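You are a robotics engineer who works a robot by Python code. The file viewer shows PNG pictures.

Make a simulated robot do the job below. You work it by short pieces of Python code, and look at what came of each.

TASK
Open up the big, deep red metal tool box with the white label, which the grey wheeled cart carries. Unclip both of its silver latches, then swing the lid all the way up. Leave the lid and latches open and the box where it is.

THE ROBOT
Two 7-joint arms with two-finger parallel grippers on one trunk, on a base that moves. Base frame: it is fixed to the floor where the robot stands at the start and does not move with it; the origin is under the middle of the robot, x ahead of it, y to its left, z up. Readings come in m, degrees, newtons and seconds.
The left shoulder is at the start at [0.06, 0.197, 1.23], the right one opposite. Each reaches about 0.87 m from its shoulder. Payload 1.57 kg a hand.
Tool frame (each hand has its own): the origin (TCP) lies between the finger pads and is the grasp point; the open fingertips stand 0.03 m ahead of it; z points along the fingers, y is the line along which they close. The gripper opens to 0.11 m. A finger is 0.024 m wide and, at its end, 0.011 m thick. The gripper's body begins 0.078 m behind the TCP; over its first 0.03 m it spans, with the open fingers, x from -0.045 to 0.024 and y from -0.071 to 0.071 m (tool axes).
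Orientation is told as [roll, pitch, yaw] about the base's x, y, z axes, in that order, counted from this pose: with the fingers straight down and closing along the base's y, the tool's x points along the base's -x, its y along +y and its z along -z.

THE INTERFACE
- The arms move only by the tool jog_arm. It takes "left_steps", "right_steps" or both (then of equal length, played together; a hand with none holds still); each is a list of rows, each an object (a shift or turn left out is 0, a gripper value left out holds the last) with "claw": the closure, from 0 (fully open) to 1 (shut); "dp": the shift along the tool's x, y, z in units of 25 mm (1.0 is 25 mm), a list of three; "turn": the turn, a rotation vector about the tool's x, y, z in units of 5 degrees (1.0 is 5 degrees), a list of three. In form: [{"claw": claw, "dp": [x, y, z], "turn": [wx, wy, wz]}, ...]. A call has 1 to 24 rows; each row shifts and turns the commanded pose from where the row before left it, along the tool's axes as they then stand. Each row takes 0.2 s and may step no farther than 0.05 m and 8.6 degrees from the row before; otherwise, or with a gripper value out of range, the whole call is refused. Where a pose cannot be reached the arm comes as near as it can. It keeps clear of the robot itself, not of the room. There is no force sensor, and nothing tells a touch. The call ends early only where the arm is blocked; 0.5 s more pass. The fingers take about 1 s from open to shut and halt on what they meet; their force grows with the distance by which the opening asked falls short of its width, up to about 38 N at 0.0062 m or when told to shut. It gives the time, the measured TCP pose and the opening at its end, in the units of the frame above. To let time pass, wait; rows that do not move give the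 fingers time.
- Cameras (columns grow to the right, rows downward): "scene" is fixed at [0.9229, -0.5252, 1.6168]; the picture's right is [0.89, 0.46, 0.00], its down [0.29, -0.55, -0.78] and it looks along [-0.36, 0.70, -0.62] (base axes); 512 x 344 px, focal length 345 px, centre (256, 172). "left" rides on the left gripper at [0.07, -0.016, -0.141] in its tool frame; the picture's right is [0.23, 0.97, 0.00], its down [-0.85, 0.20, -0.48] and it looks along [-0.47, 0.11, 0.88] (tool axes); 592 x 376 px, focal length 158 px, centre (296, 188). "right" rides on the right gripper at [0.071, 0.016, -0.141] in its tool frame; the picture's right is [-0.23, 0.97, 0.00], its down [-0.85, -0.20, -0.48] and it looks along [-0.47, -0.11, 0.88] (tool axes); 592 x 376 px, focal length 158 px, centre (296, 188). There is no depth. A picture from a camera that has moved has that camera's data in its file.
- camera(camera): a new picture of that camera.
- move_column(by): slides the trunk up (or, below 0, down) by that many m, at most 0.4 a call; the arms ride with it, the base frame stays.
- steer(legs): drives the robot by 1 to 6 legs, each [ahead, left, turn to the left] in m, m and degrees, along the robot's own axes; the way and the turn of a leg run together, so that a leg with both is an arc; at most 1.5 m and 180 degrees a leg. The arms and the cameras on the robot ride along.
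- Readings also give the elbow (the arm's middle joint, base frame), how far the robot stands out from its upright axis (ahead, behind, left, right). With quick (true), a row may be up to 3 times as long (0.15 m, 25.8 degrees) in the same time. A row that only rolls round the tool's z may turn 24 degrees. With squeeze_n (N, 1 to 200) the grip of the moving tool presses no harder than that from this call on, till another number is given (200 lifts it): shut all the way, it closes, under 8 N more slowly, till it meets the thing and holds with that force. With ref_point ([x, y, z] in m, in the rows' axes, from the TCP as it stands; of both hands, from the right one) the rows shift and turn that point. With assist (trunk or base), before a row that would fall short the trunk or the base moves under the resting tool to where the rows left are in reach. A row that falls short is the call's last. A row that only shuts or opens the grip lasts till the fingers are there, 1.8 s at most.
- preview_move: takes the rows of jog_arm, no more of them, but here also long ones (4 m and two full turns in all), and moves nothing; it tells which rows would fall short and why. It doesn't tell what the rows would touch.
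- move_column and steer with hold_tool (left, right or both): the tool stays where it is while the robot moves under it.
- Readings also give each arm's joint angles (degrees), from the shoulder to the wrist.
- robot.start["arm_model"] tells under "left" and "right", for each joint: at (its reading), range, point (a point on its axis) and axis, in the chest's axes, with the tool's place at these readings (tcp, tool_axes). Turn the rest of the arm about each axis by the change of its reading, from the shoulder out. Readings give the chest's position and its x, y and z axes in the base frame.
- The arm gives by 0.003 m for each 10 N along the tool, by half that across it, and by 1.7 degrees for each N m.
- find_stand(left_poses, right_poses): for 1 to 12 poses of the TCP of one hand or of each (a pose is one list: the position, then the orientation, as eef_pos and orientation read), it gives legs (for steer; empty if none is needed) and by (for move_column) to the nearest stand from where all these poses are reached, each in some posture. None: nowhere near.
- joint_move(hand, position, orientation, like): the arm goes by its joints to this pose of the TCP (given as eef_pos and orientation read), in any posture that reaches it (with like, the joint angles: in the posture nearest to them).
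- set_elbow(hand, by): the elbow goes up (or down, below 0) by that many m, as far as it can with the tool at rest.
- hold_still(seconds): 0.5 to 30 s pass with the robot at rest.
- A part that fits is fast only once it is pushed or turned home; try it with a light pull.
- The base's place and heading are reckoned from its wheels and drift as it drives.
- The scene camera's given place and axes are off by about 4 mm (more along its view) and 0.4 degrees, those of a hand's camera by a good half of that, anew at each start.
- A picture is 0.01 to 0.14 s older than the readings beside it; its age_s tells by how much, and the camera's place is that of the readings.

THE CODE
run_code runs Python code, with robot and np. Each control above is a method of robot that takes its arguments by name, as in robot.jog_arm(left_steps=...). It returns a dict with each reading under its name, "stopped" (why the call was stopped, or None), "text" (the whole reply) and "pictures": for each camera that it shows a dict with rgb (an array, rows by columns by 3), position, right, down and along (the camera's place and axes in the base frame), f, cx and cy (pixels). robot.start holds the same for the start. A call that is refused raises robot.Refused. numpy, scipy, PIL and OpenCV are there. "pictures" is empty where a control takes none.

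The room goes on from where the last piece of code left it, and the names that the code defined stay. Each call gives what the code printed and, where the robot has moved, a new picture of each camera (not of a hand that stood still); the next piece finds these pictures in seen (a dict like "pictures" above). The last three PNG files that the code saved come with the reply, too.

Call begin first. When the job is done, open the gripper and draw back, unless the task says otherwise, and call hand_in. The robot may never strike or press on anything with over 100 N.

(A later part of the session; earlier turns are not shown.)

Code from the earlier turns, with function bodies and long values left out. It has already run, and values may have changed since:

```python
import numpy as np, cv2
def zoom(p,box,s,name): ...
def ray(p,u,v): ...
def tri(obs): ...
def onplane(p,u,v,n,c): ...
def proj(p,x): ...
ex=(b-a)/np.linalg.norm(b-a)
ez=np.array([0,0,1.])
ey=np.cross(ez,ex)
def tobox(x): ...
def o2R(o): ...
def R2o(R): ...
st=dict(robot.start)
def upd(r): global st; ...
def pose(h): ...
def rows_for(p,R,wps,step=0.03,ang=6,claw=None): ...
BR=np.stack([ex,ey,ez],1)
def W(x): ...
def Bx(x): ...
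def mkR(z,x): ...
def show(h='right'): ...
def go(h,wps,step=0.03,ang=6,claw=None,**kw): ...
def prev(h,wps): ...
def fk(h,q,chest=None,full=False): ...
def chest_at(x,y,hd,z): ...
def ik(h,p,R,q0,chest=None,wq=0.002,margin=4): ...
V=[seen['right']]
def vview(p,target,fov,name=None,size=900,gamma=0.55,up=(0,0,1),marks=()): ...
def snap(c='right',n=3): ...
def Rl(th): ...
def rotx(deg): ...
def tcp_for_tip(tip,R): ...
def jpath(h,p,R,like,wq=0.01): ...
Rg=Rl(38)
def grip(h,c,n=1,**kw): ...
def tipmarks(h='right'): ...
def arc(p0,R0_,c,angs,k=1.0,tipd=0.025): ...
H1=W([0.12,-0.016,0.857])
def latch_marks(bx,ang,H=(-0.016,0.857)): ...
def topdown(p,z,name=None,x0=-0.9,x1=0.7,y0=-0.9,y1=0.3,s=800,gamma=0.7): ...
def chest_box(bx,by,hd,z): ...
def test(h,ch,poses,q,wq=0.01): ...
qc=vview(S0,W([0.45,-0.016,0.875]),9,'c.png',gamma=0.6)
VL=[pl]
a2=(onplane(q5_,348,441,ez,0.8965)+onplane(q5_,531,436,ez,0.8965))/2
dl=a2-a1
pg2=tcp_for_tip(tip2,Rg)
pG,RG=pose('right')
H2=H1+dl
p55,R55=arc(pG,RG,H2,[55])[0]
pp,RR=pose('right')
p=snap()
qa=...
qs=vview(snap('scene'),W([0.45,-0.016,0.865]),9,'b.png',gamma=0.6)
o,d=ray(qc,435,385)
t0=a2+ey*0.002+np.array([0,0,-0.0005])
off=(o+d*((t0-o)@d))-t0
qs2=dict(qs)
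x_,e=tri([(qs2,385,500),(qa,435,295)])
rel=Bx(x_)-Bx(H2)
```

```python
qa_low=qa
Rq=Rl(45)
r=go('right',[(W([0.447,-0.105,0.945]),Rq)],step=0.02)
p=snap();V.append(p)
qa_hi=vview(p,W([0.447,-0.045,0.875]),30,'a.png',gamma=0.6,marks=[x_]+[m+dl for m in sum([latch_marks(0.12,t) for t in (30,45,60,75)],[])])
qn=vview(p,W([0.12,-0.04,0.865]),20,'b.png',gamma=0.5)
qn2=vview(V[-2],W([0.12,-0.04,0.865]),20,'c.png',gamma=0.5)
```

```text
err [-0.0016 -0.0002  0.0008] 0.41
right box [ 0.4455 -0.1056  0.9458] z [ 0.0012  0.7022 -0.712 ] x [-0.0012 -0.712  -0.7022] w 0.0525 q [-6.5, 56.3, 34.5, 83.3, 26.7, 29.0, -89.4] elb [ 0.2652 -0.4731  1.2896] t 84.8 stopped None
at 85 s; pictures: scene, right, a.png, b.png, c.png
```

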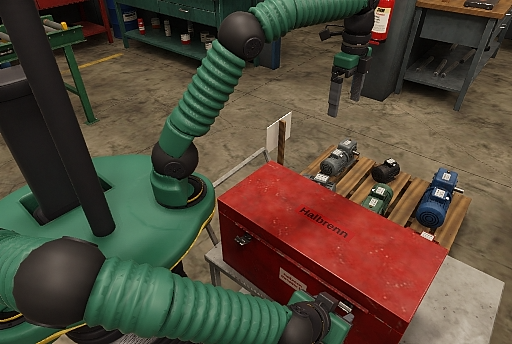

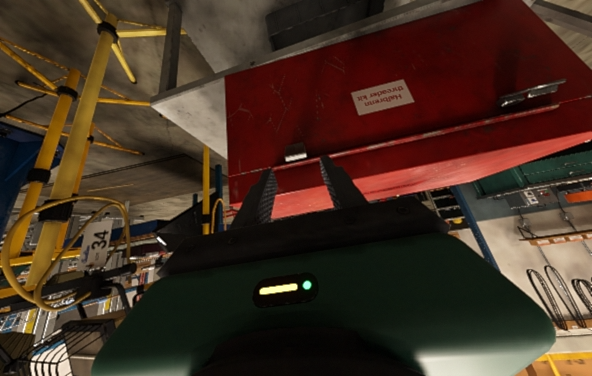

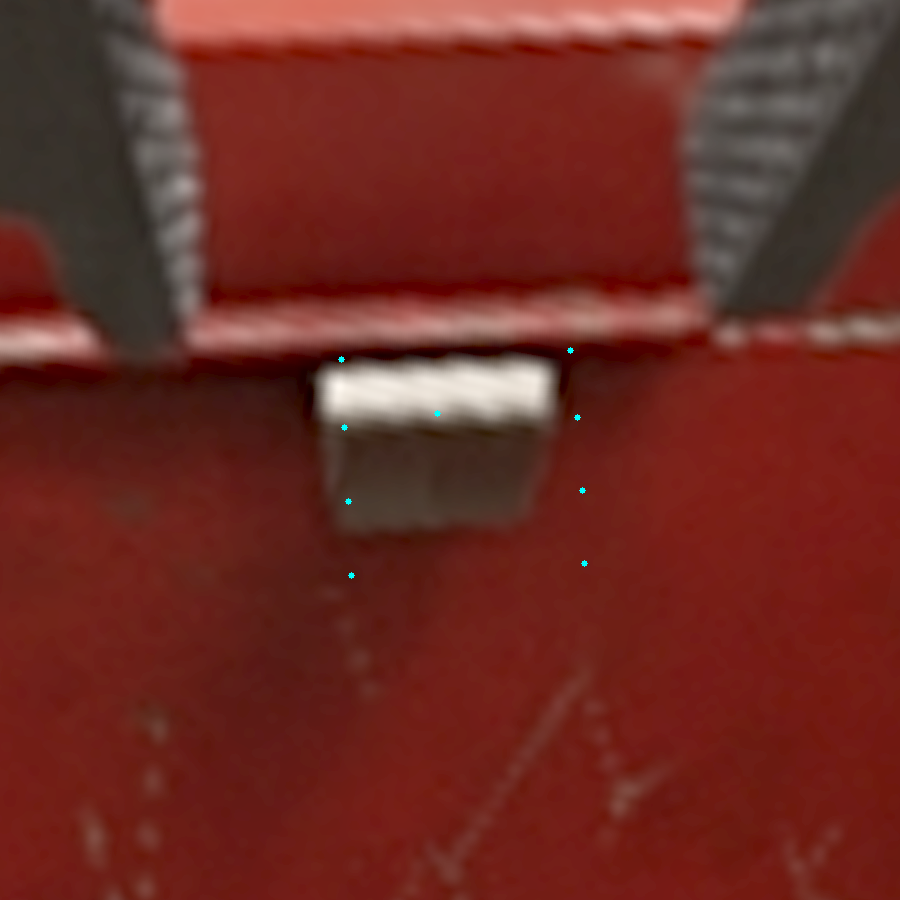

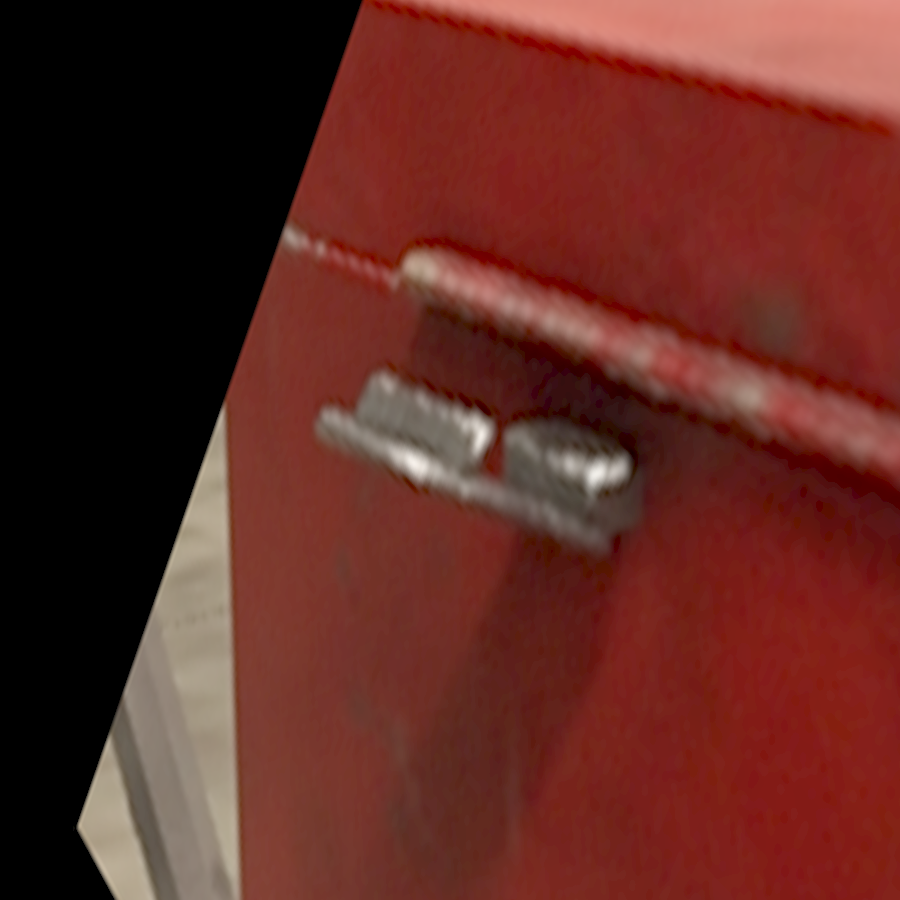

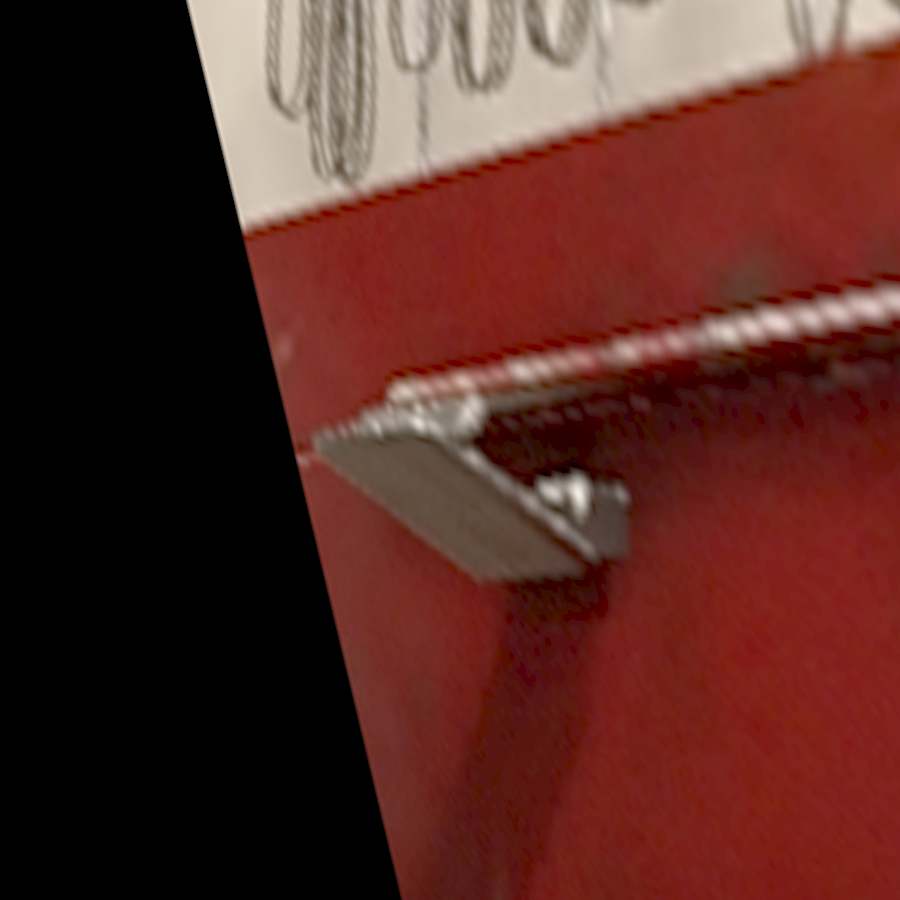

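```python
ft,e=tri([(qa_hi,437,410),(qa_low,435,295)]);print('far top',Bx(ft),e)
fb,e=tri([(qa_hi,435,525),(qa_low,437,542)]);print('far bot',Bx(fb),e)
d=Bx(ft)-Bx(fb);print(np.degrees(np.arctan2(-d[1],d[2])),np.linalg.norm(d))
nt,e=tri([(qn,415,465),(qn2,425,437)]);print('near top',Bx(nt),e)
nt2,e=tri([(qn,322,425),(qn2,316,440)]);print('near top2',Bx(nt2),e)
nb,e=tri([(qn,610,543),(qn2,595,558)]);print('near bot',Bx(nb),e)
d=Bx(nt)-Bx(nb);print(np.degrees(np.arctan2(-d[1],d[2])),np.linalg.norm(d))
lt,e=tri([(qn,405,265),(qn2,395,390)]);print('lip end',Bx(lt),e)
```

```text
far top [ 0.4454 -0.0459  0.8822] [0.0003, 0.0003]
far bot [ 0.446  -0.0231  0.8481] [0.0005, 0.0005]
33.79172904730657 0.04103506385341379
near top [ 0.1254 -0.0496  0.866 ] [0.0005, 0.0005]
near top2 [ 0.1031 -0.0539  0.8671] [0.0008, 0.0008]
near bot [ 0.1304 -0.0171  0.8477] [0.0008, 0.0008]
60.65699522336096 0.037689747900997335
lip end [ 0.0745 -0.0182  0.8813] [0.0003, 0.0003]
at 85 s; pictures: none, as the robot has not moved
```

```python
Rq=Rl(48);tip=W([0.4468,-0.039,0.8695]);pq=tcp_for_tip(tip,Rq)
r=go('right',[(pq-0.025*Rq[:,2],Rq)],step=0.015)
r=go('right',[(pq,Rq)],step=0.007)
vview(snap(),W([0.447,-0.045,0.875]),30,'a.png',gamma=0.6)
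r=grip('right',1.0,squeeze_n=12)
r=upd(robot.hold_still(seconds=0.5));show()
pG,RG=pose('right');H2=W([0.447,-0.0190,0.858])
if 0.028<st['right_width']<0.036:
    r=go('right',arc(pG,RG,H2,np.arange(2.5,25.1,2.5)))
vview(snap(),W([0.447,-0.045,0.865]),30,'b.png',gamma=0.6);
```

```text
err [0.0001 0.0003 0.0001] 0.28
right box [ 0.4468 -0.0796  0.9064] z [-0.0031  0.7455 -0.6665] x [ 0.0012 -0.6665 -0.7455] w 0.0525 q [-7.0, 65.6, 37.8, 78.6, 26.8, 25.4, -94.2] elb [ 0.2841 -0.4627  1.2427] t 85.9 stopped None
err [0.0005 0.     0.0006] 0.22
right box [ 0.4472 -0.0612  0.8902] z [-0.0018  0.7455 -0.6665] x [ 0.     -0.6665 -0.7455] w 0.0525 q [-10.0, 68.8, 37.1, 74.6, 26.3, 24.9, -93.4] elb [ 0.2844 -0.4515  1.2257] t 87.1 stopped None
width 0.0317 None
right box [ 0.4475 -0.0614  0.8901] z [ 0.0065  0.7396 -0.673 ] x [-0.0011 -0.673  -0.7396] w 0.0317 q [-10.3, 68.2, 36.7, 75.1, 26.3, 24.2, -92.9] elb [ 0.2844 -0.4479  1.2311] t 89.7 stopped None
err [ 0.0001 -0.0003  0.0012] 0.61
right box [ 0.4477 -0.0712  0.8704] z [ 0.0084  0.9578 -0.2874] x [-0.002  -0.2874 -0.9578] w 0.0319 q [8.5, 95.8, 60.8, 73.9, 28.2, 25.2, -125.4] elb [ 0.305  -0.535   1.0925] t 92.1 stopped None
at 92 s; pictures: scene, right, a.png, b.png
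```

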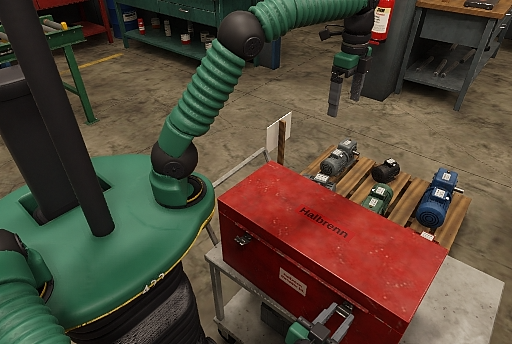

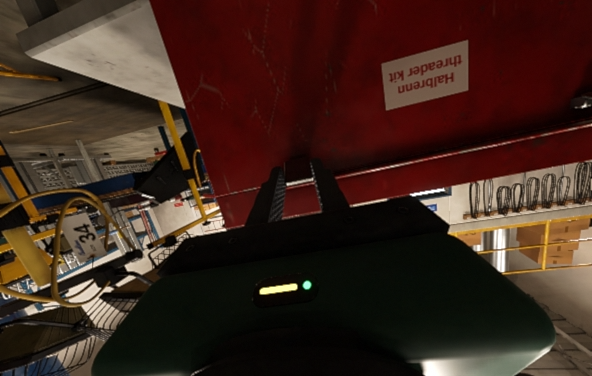

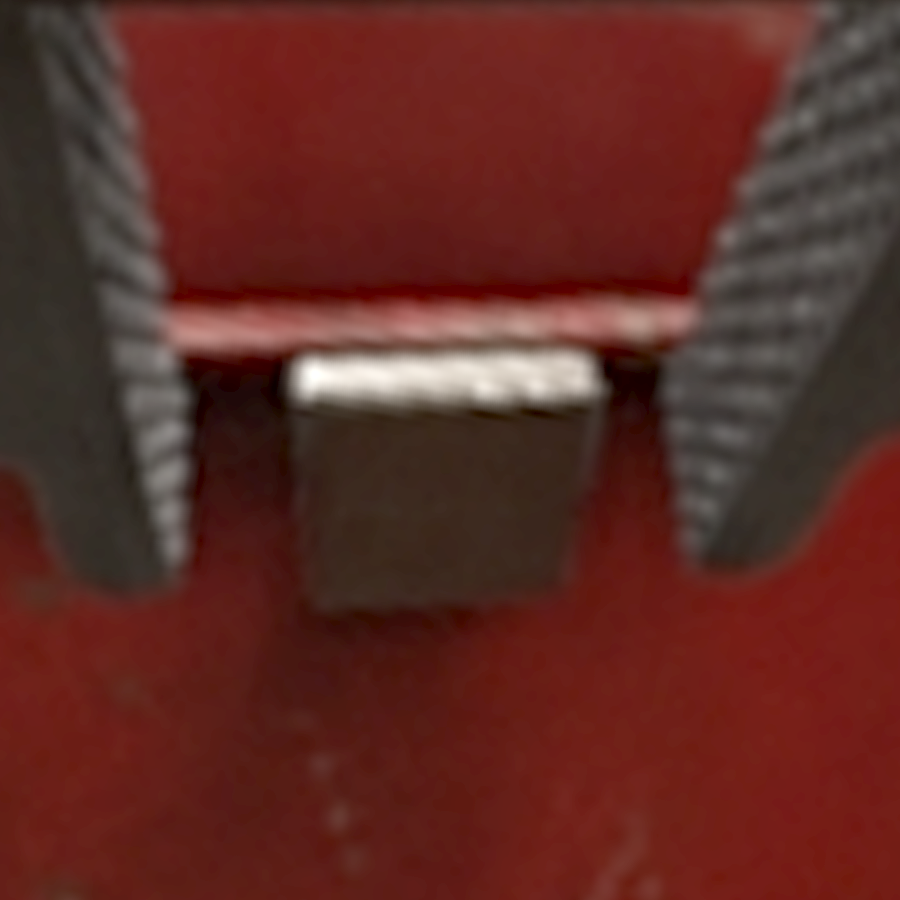

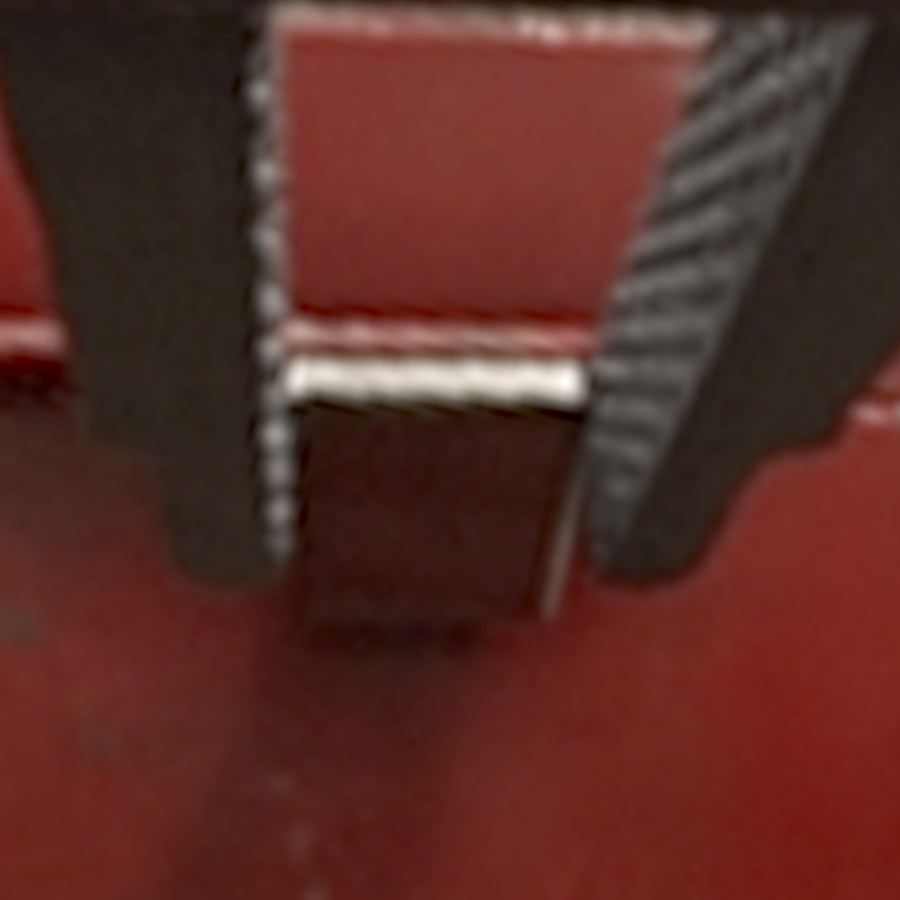

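```python
r=grip('right',1.0,squeeze_n=9)
r=go('right',arc(pG,RG,H2,np.arange(27,41.1,2)))
vview(snap(),W([0.447,-0.045,0.865]),30,'a.png',gamma=0.6);
r=grip('right',0.52,squeeze_n=20)
pp,RR=pose('right');show()
r=go('right',[(pp+BR@np.array([0,-0.04,0.0]),RR),(W([0.30,-0.16,0.87]),Rl(85))],step=0.02)
p=snap();V.append(p)
qf1=vview(p,W([0.447,-0.04,0.865]),20,'b.png',gamma=0.5)
qn1=vview(p,W([0.119,-0.04,0.865]),20,'c.png',gamma=0.5)
```

```text
width 0.0319 None
err [0.0002 0.0017 0.0027] 0.41
right box [ 0.4473 -0.0704  0.8571] z [ 0.0052  0.9999 -0.0156] x [-0.0018 -0.0156 -0.9999] w 0.0319 q [8.2, 111.8, 68.8, 61.1, 27.5, 39.9, -136.1] elb [ 0.278  -0.5302  1.0132] t 94.3 stopped None
width 0.053 None
right box [ 0.4465 -0.0711  0.8529] z [ 0.0051  0.9996 -0.0277] x [-0.0034 -0.0277 -0.9996] w 0.053 q [8.3, 111.9, 68.4, 61.4, 27.3, 39.4, -136.1] elb [ 0.2749 -0.5326  1.0169] t 95.2 stopped None
err [-0.0002  0.0012  0.0001] 0.21
right box [ 0.2995 -0.1589  0.8701] z [-0.0036  0.9962 -0.0871] x [-0.0008 -0.0872 -0.9962] w 0.053 q [40.5, 111.3, 58.9, 110.9, 24.7, 16.1, -149.2] elb [ 0.2263 -0.6837  1.0075] t 97.9 stopped None
at 98 s; pictures: scene, right, a.png, b.png, c.png
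```

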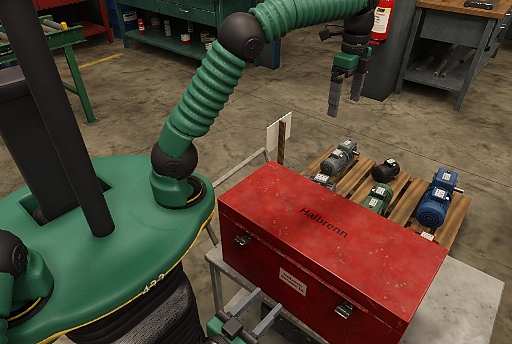

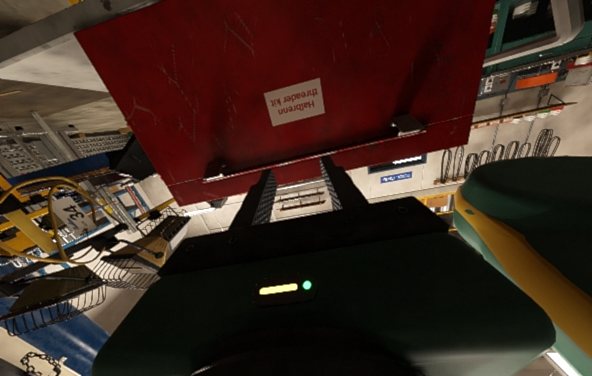

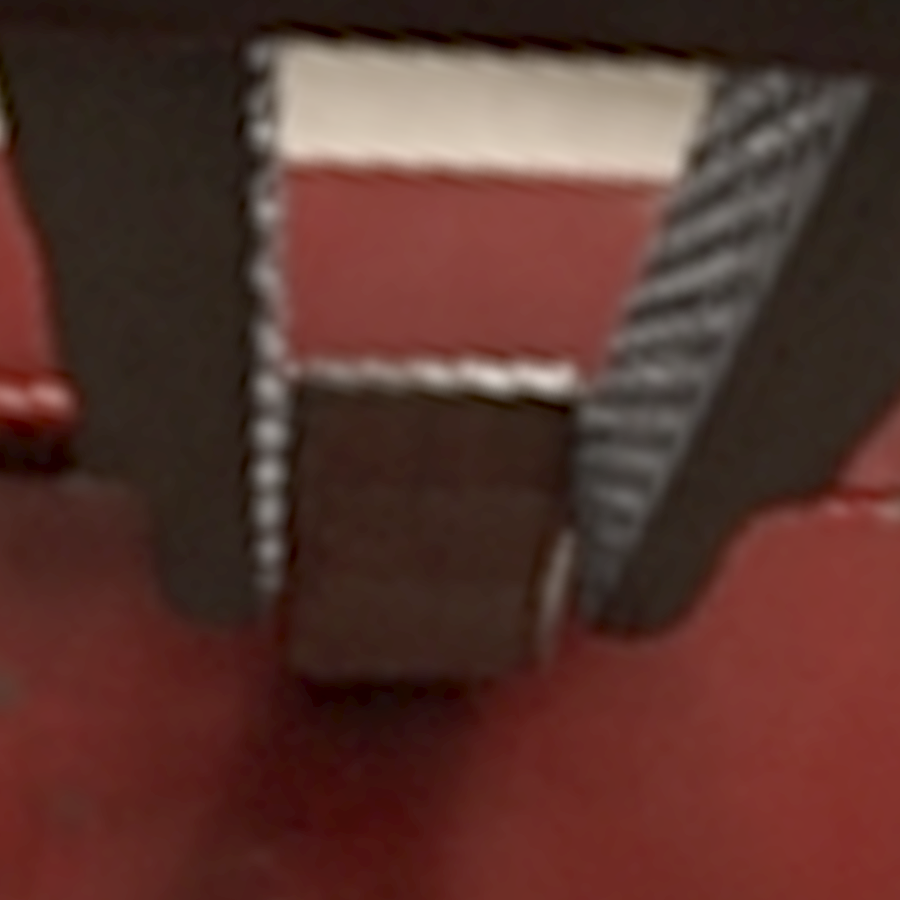

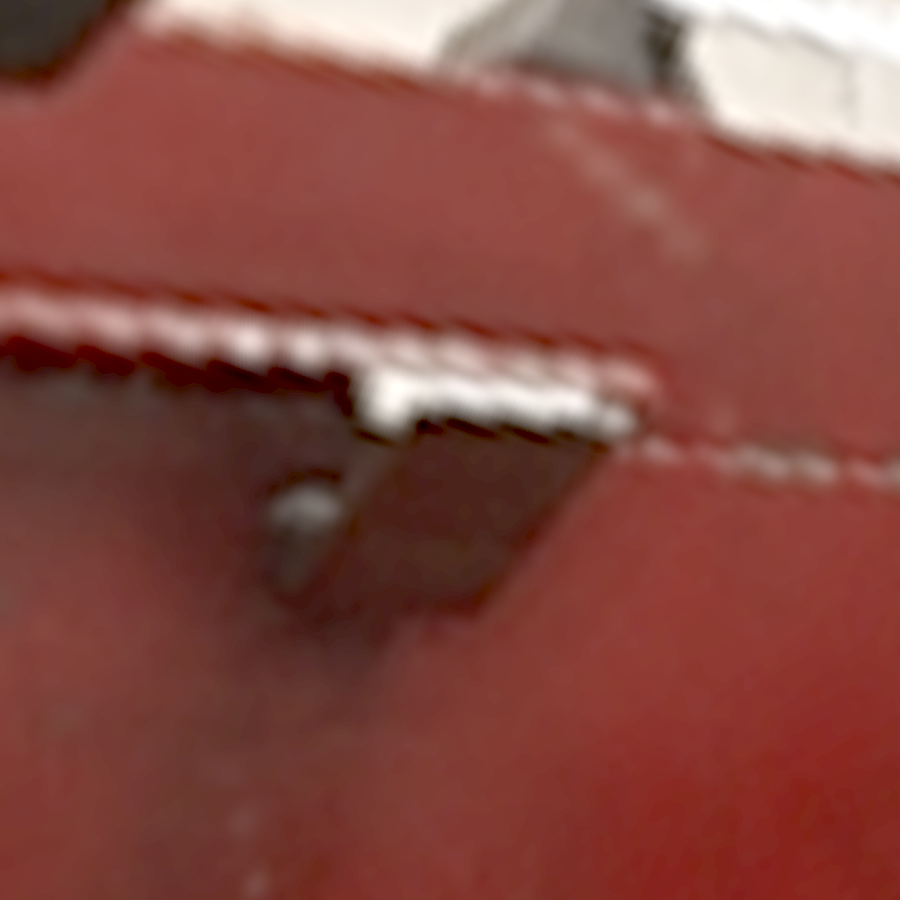

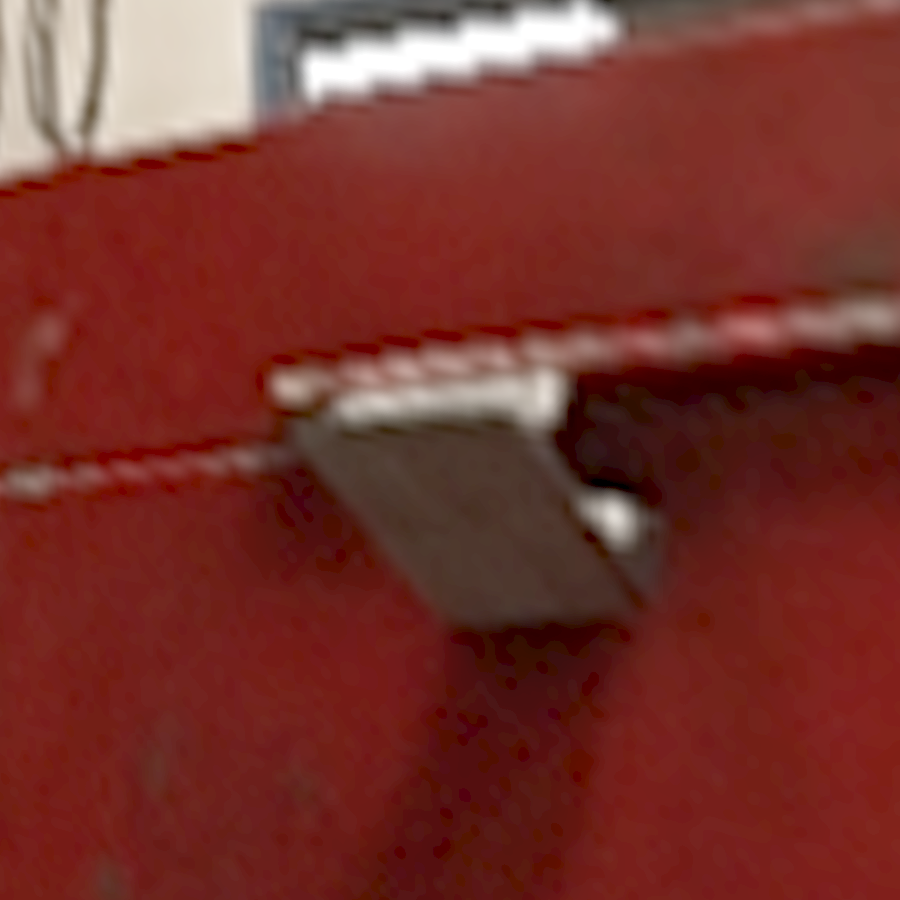

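```python
plow=V[-1]
r=go('right',[(W([0.34,-0.10,0.99]),Rl(30))],step=0.03)
phi=snap();V.append(phi)
ql=vview(plow,W([0.30,-0.018,0.895]),30,'a.png',gamma=0.5)
qh=vview(phi,W([0.30,-0.018,0.895]),30,'b.png',gamma=0.5)
qk=vview(VL[1],W([0.03,0.245,0.89]),40,'c.png',gamma=0.5,up=-ex)
print(Bx(VL[1]['position']))
```

```text
err [ 0.0008 -0.0007 -0.0022] 0.1
right box [ 0.341  -0.1005  0.9878] z [-0.0009  0.5    -0.866 ] x [ 0.0016 -0.866  -0.5   ] w 0.053 q [-24.7, 34.9, 21.3, 98.5, 21.4, 30.1, -66.9] elb [ 0.1746 -0.4234  1.372 ] t 101.5 stopped None
[0.1284 0.2851 1.3417]
at 102 s; pictures: scene, right, a.png, b.png, c.png
```

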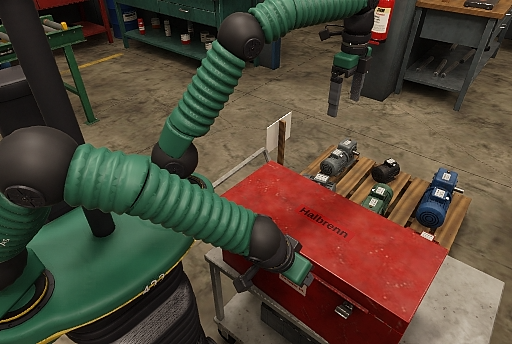

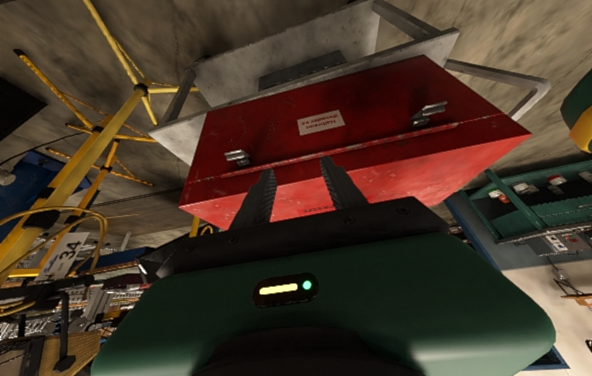

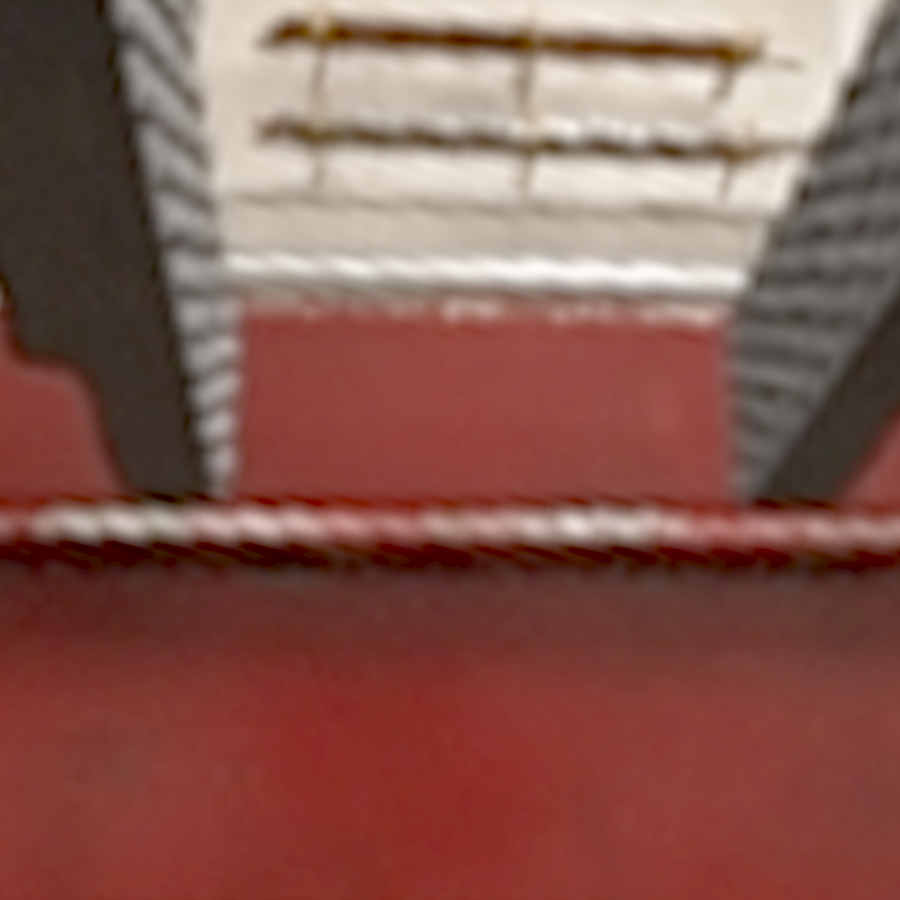

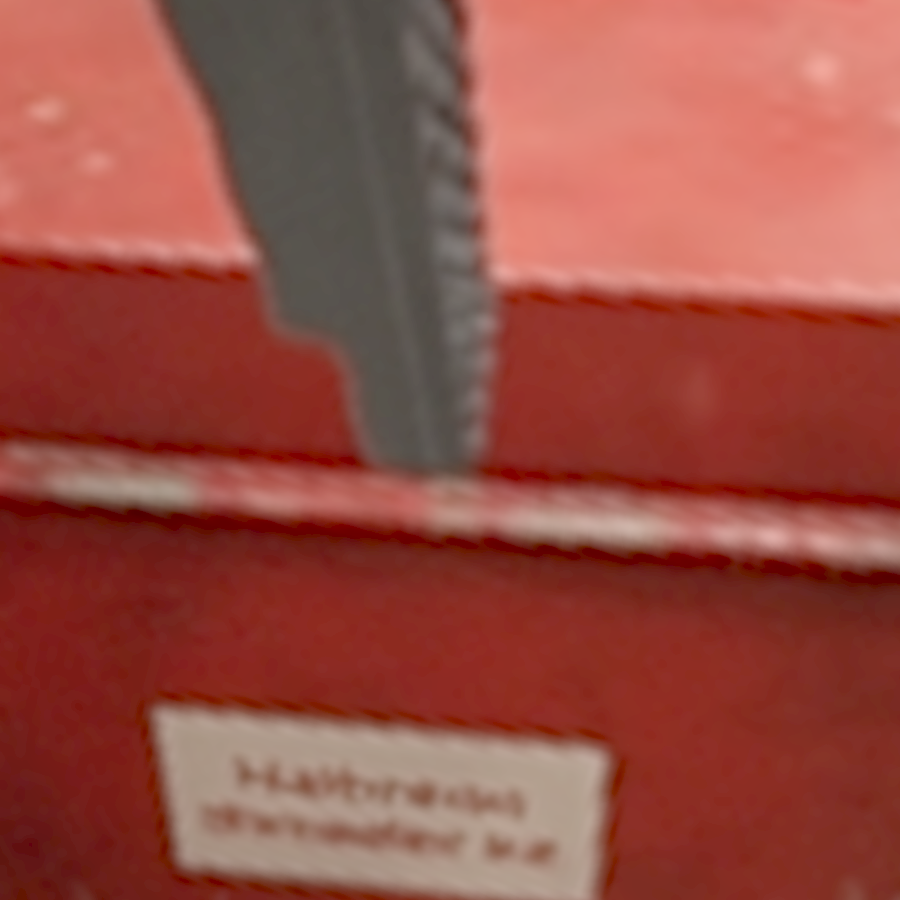

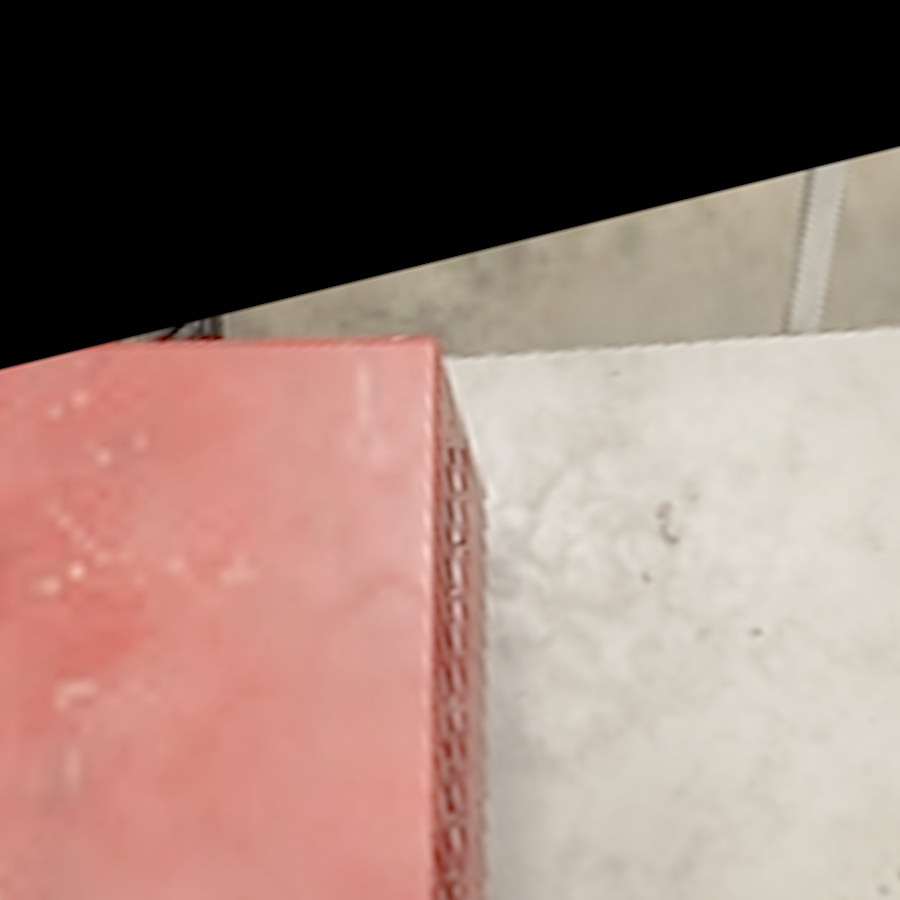

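```python
for nm,o in dict(lip=[(ql,450,523),(qh,450,522)],lip2=[(ql,200,521),(qh,195,495)],lip3=[(ql,660,527),(qh,672,535)],top=[(ql,450,312),(qh,450,283)]).items():
    x,e=tri(o);print(nm,Bx(x),e)
print('back top',Bx(onplane(qk,437,340,ez,0.926)),Bx(onplane(qk,432,890,ez,0.926)),'hinge',Bx(onplane(qk,458,500,ez,0.877)),Bx(onplane(qk,456,880,ez,0.877)))
pl=VL[1]
print([Bx(onplane(pl,u,v,ez,0.926)) for u,v in [(264,205),(276,120),(176,190),(152,5)]])
HL=W([0.28,0.243,0.877])
def Rlid(th,s):
    t=np.radians(th);return mkR([0,np.sin(t),-np.cos(t)],[s,0,0])
def lidpose(al,delta,s,bx=0.28,dep=0.01):
    # TCP midway through the lid's thickness, dep behind its front face
    g=W([bx,-0.012+dep,0.901]);g=HL+rotx(-al)@(g-HL)
    return g,Rlid(90-al+delta,s)
cp,cR=np.array(st['chest position']),np.array(st['chest axes']).T
for s,qs_ in [(1,[[-30,60,0,120,90,-90,0],[-30,60,0,120,-90,90,0]]),(-1,[[-30,60,0,120,90,-90,-120],[-30,60,0,120,-90,90,60]])]:
  for q0 in qs_:
    for dz in (0.08,):
        print(s,dz)
        test('left',(cp+[0,0,dz],cR),[(al,lidpose(al,al*0.22,s)) for al in (0,15,30,45,60,75,90,105,115)],q0)
```

```text
lip [ 0.3001 -0.0204  0.881 ] [0.0002, 0.0002]
lip2 [ 0.2559 -0.0189  0.8812] [0.0004, 0.0004]
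lip3 [ 0.3376 -0.0192  0.8811] [0.0004, 0.0004]
top [ 0.2998 -0.0114  0.9239] [0.0006, 0.0006]
back top [-0.0019  0.2436  0.926 ] [0.1823 0.2424 0.926 ] hinge [0.0468 0.2469 0.877 ] [0.1851 0.246  0.877 ]
[array([0.4296, 0.2491, 0.926 ]), array([0.1752, 0.2455, 0.926 ]), array([ 0.4344, -0.0164,  0.926 ]), array([ 0.033, -0.009,  0.926])]
1 0.08
   0 [-31.  85.  -8. 102. 120. -80.  93.] 0.0 0.0 elb [ 0.26 -0.28  1.21] wr [ 0.28 -0.24  0.9 ]
   15 [-28.  64.  -9. 121. 114. -69.  92.] 0.0 0.0 elb [ 0.26 -0.26  1.32] wr [ 0.28 -0.23  1.01]
   30 [-23.  43. -12. 134. 107. -60.  84.] 0.0 0.0 elb [ 0.22 -0.21  1.42] wr [ 0.28 -0.18  1.12]
   45 [-14.  24. -17. 139. 104. -50.  66.] 0.0 0.0 elb [ 0.15 -0.15  1.49] wr [ 0.28 -0.11  1.21]
   60 [ -1.  13. -22. 134. 112. -39.  37.] 0.0 0.0 elb [ 0.1  -0.11  1.51] wr [ 0.28 -0.03  1.28]
   75 [ 19.  12. -18. 122. 139. -34.  -4.] 0.0 0.0 elb [ 0.09 -0.08  1.51] wr [0.28 0.08 1.33]
   90 [ 47.  21.  -0. 104. 160. -43. -34.] 0.0 0.0 elb [ 0.09 -0.02  1.5 ] wr [0.28 0.18 1.35]
   105 [ 69.  37.  20.  79. 160. -60. -44.] 0.0 0.0 elb [0.08 0.07 1.44] wr [0.28 0.3  1.35]
   115 [ 72.  52.  24.  57. 160. -74. -50.] 0.0 0.0 elb [0.09 0.12 1.38] wr [0.28 0.37 1.33]
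1 0.08
   0 [-13.  85.   8. 102. -75.  96. -80.] 0.0 0.0 elb [ 0.3  -0.2   1.21] wr [ 0.28 -0.24  0.9 ]
   15 [ -7.  65.  12. 121. -78.  88. -82.] 0.0 0.0 elb [ 0.29 -0.17  1.32] wr [ 0.28 -0.23  1.01]
   30 [  3.  44.  14. 134. -82.  77. -92.] 0.0 0.0 elb [ 0.24 -0.12  1.42] wr [ 0.28 -0.18  1.12]
   45 [  14.   24.   12.  139.  -82.   61. -111.] 0.0 0.0 elb [ 0.15 -0.09  1.49] wr [ 0.28 -0.11  1.21]
   60 [  26.   12.    8.  134.  -72.   45. -140.] 0.0 0.0 elb [ 0.09 -0.08  1.52] wr [ 0.28 -0.03  1.28]
   75 [  80.   18.   51.  122.  -62.   47. -168.] 0.0 0.0 elb [ 0.04 -0.01  1.51] wr [0.28 0.08 1.33]
   90 [ 102.   67.   94.  108.  -90.   90. -168.] 0.0109 6.1 elb [-0.03  0.16  1.34] wr [0.28 0.16 1.34]
   105 [ 102.   70.   91.   99.  -90.   87. -168.] 0.0312 18.1 elb [-0.03  0.17  1.32] wr [0.28 0.22 1.33]
   115 [ 101.   73.   89.   93.  -90.   84. -168.] 0.0436 25.7 elb [-0.03  0.18  1.31] wr [0.28 0.25 1.31]
-1 0.08
   0 [-23.  85.  -0. 102. 113. -87. -83.] 0.0 0.0 elb [ 0.28 -0.25  1.21] wr [ 0.28 -0.24  0.9 ]
   15 [-18.  64.   1. 121. 108. -78. -85.] 0.0 0.0 elb [ 0.27 -0.22  1.32] wr [ 0.28 -0.23  1.01]
   30 [-11.  43.   0. 134. 103. -68. -94.] 0.0 0.0 elb [ 0.23 -0.17  1.42] wr [ 0.28 -0.18  1.12]
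   45 [  -1.   23.   -4.  139.  101.  -55. -112.] 0.0 0.0 elb [ 0.15 -0.12  1.49] wr [ 0.28 -0.11  1.21]
   60 [  11.   12.   -8.  134.  110.  -42. -141.] 0.0 0.0 elb [ 0.09 -0.1   1.52] wr [ 0.28 -0.03  1.28]
   75 [  80.   18.   51.  122.  118.  -47. -168.] 0.0 0.0 elb [ 0.04 -0.01  1.51] wr [0.28 0.08 1.33]
   90 [ 102.   67.   94.  108.   90.  -90. -168.] 0.0109 6.1 elb [-0.03  0.16  1.34] wr [0.28 0.16 1.34]
   105 [ 102.   70.   91.   99.   90.  -87. -168.] 0.0312 18.1 elb [-0.03  0.17  1.32] wr [0.28 0.22 1.33]
   115 [ 101.   73.   89.   93.   90.  -84. -168.] 0.0436 25.7 elb [-0.03  0.18  1.31] wr [0.28 0.25 1.31]
-1 0.08
   0 [-23.  85.  -0. 102. -67.  87.  97.] 0.0 0.0 elb [ 0.28 -0.25  1.21] wr [ 0.28 -0.24  0.9 ]
   15 [-18.  64.   1. 121. -72.  78.  95.] 0.0 0.0 elb [ 0.27 -0.22  1.32] wr [ 0.28 -0.23  1.01]
   30 [-11.  43.   0. 134. -77.  68.  86.] 0.0 0.0 elb [ 0.23 -0.17  1.42] wr [ 0.28 -0.18  1.12]
   45 [ -1.  23.  -4. 139. -79.  55.  68.] 0.0 0.0 elb [ 0.15 -0.12  1.49] wr [ 0.28 -0.11  1.21]
   60 [ 11.  12.  -8. 134. -70.  42.  39.] 0.0 0.0 elb [ 0.09 -0.1   1.52] wr [ 0.28 -0.03  1.28]
   75 [ 29.  12.  -7. 122. -45.  35.  -1.] 0.0 0.0 elb [ 0.08 -0.07  1.52] wr [0.28 0.08 1.33]
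   90 [ 49.  21.   2. 104. -21.  43. -33.] 0.0 0.0 elb [ 0.09 -0.02  1.5 ] wr [0.28 0.18 1.35]
   105 [ 61.  36.   7.  79. -10.  58. -50.] 0.0 0.0 elb [0.1  0.06 1.45] wr [0.28 0.3  1.35]
   115 [ 64.  50.   9.  57.  -7.  73. -56.] 0.0 0.0 elb [0.11 0.11 1.39] wr [0.28 0.37 1.33]
at 102 s; pictures: none, as the robot has not moved
```

```python
r=go('right',[(W([0.38,-0.30,1.03]),Rl(20)),(W([0.38,-0.55,1.03]),Rl(5))],step=0.04)
r=upd(robot.move_column(by=0.07))
BXG=0.31
wp=[(W([BXG,0.12,1.20]),Rlid(10,-1)),(W([BXG,-0.03,1.10]),Rlid(40,-1)),(W([BXG,-0.09,0.98]),Rlid(70,-1)),(W([BXG,-0.10,0.905]),Rlid(90,-1))]
prev('left',wp)
r=go('left',wp,step=0.03,ang=6,claw=0.32)
p=snap('left');VL.append(p);print(Bx(p['position']))
ql1=vview(p,W([BXG,-0.03,0.895]),40,'a.png',gamma=0.55,marks=tipmarks('left')+[W([BXG,-0.0205,0.881]),W([BXG,-0.0114,0.924])])
```

```text
err [-0.0029 -0.0009  0.0005] 0.18
right box [ 0.3774 -0.5515  1.0305] z [ 0.0019  0.0854 -0.9963] x [-0.0017 -0.9963 -0.0854] w 0.053 q [11.2, 15.3, 4.0, 111.5, 4.8, 53.8, -100.4] elb [ 0.1074 -0.5406  1.4317] t 104.8 stopped None
every row is in reach
err [-0.0004  0.0016 -0.0014] 0.25
left box [ 0.3093 -0.0985  0.9036] z [-0.0035  1.      0.0017] x [-1.     -0.0035  0.0017] w 0.0751 q [-25.7, 84.2, 9.4, 90.7, -63.3, 100.7, 89.6] elb [ 0.2726 -0.269   1.2082] t 112.3 stopped None
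[ 0.2382 -0.2404  0.8878]
at 112 s; pictures: scene, right, left, a.png
```

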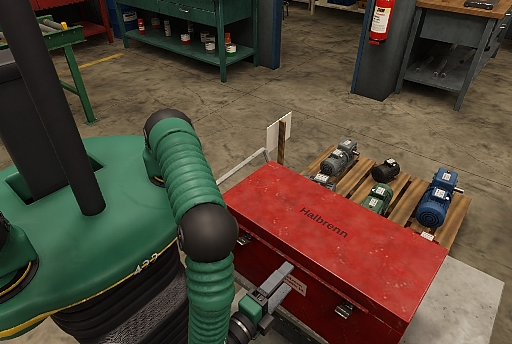

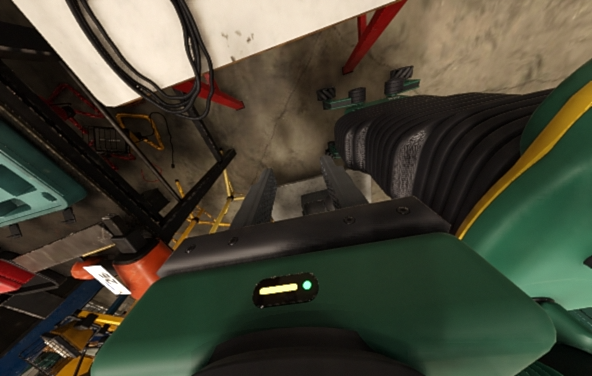

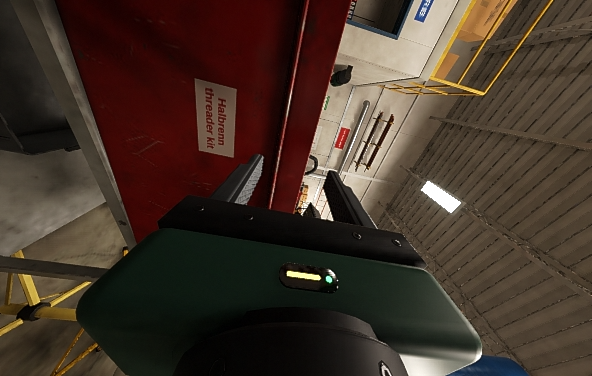

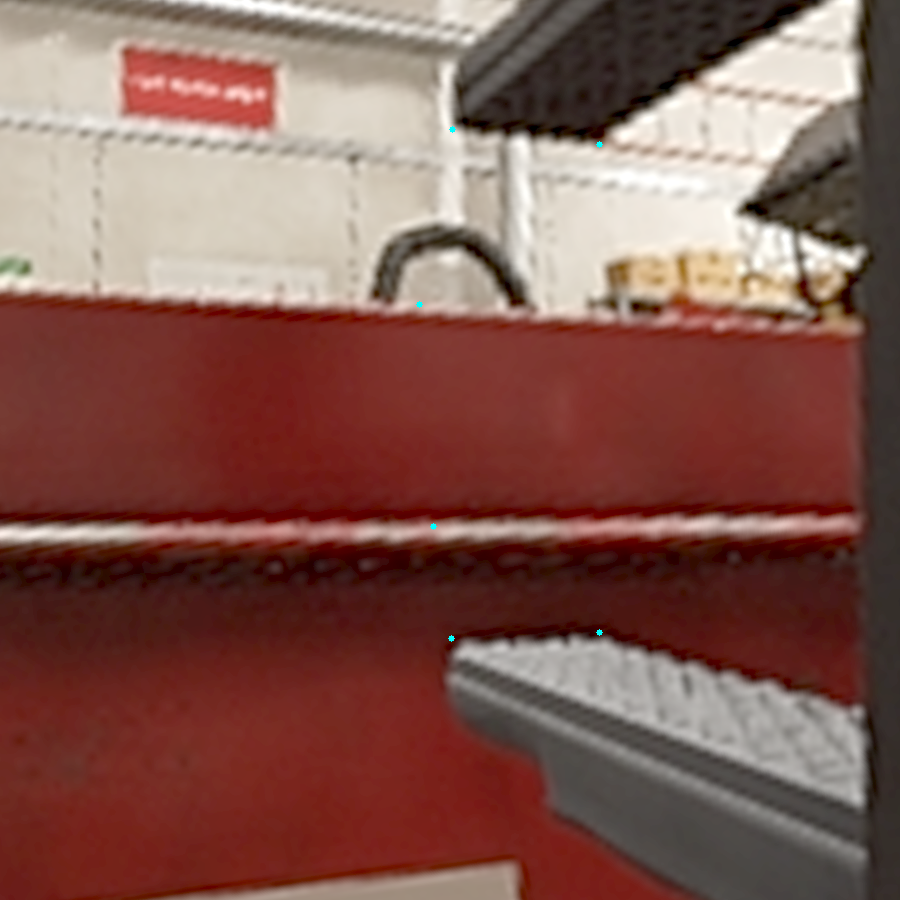

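```python
R90=Rlid(90,-1)
r=go('left',[(W([BXG,-0.055,0.907]),R90)],step=0.015)
r=go('left',[(W([BXG,-0.0425,0.9075]),R90)],step=0.004)
p=snap('left');VL.append(p)
ql2=vview(p,W([BXG,-0.02,0.89]),30,'a.png',gamma=0.5,marks=tipmarks('left')+[W([BXG-0.02,-0.0205,0.881]),W([BXG,-0.0114,0.924])])
vview(snap('scene'),W([BXG,-0.016,0.89]),9,'b.png',gamma=0.6);
```

```text
err [ 0.0017 -0.0001 -0.0001] 0.22
left box [ 0.3117 -0.0547  0.9069] z [ 0.0034  1.     -0.0017] x [-1.      0.0034  0.    ] w 0.0751 q [-22.8, 82.2, 5.8, 96.7, -66.3, 95.6, 91.4] elb [ 0.2824 -0.2509  1.2165] t 113.4 stopped None
err [-0.0016 -0.0014  0.0013] 0.1
left box [ 0.3088 -0.0442  0.9088] z [ 0.0017  1.     -0.    ] x [-1.      0.0017  0.    ] w 0.0751 q [-21.3, 81.8, 5.7, 98.1, -67.7, 95.2, 92.0] elb [ 0.2839 -0.2446  1.2176] t 114.7 stopped None
at 115 s; pictures: scene, left, a.png, b.png
```

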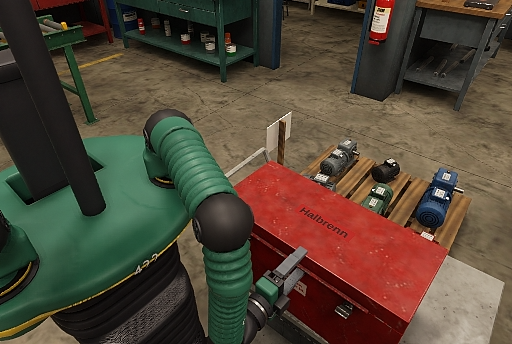

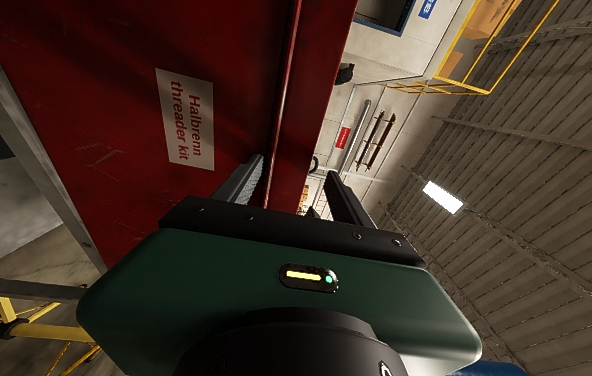

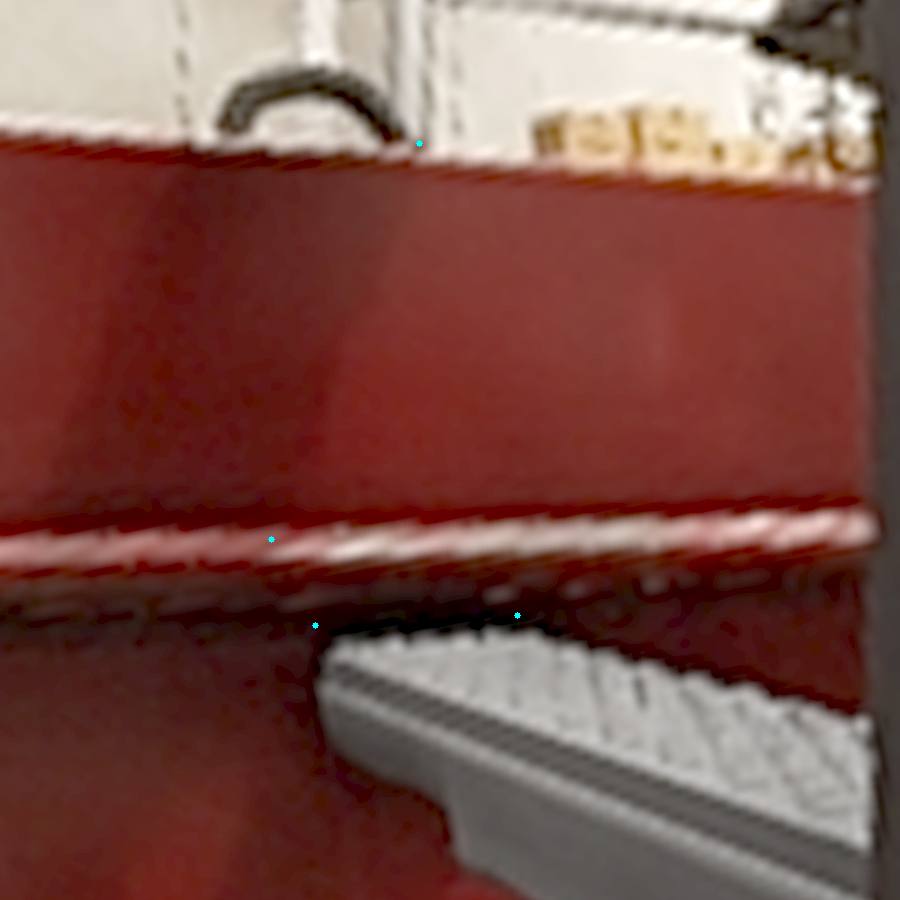

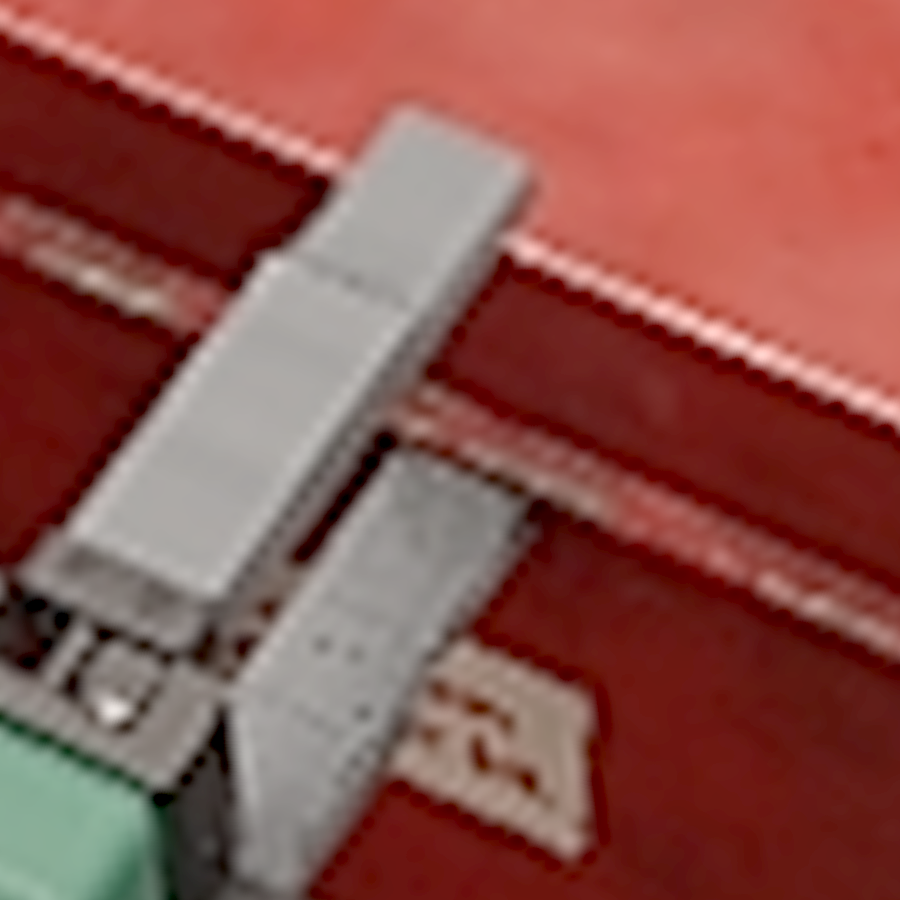

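```python
pp,RR=pose('left')
b=Bx(pp)
r=go('left',[(W(b+[0,0.002,0.002]),R90),(W(b+[0,0.0025,0.008]),R90),(W(b+[0,0.003,0.022]),R90)],step=0.003)
p=snap('left');VL.append(p)
ql3=vview(p,W([BXG,-0.02,0.90]),30,'a.png',gamma=0.5)
vview(snap('scene'),W([BXG,-0.016,0.89]),14,'b.png',gamma=0.6);
```

```text
err [ 0.0021  0.0003 -0.0018] 0.81
left box [ 0.3107 -0.0405  0.929 ] z [ 0.0017  0.9999 -0.014 ] x [-1.      0.0017  0.0017] w 0.0764 q [-21.0, 77.4, 5.5, 102.4, -67.6, 94.3, 92.0] elb [ 0.2809 -0.2418  1.2416] t 116.8 stopped None
at 117 s; pictures: scene, left, a.png, b.png
```

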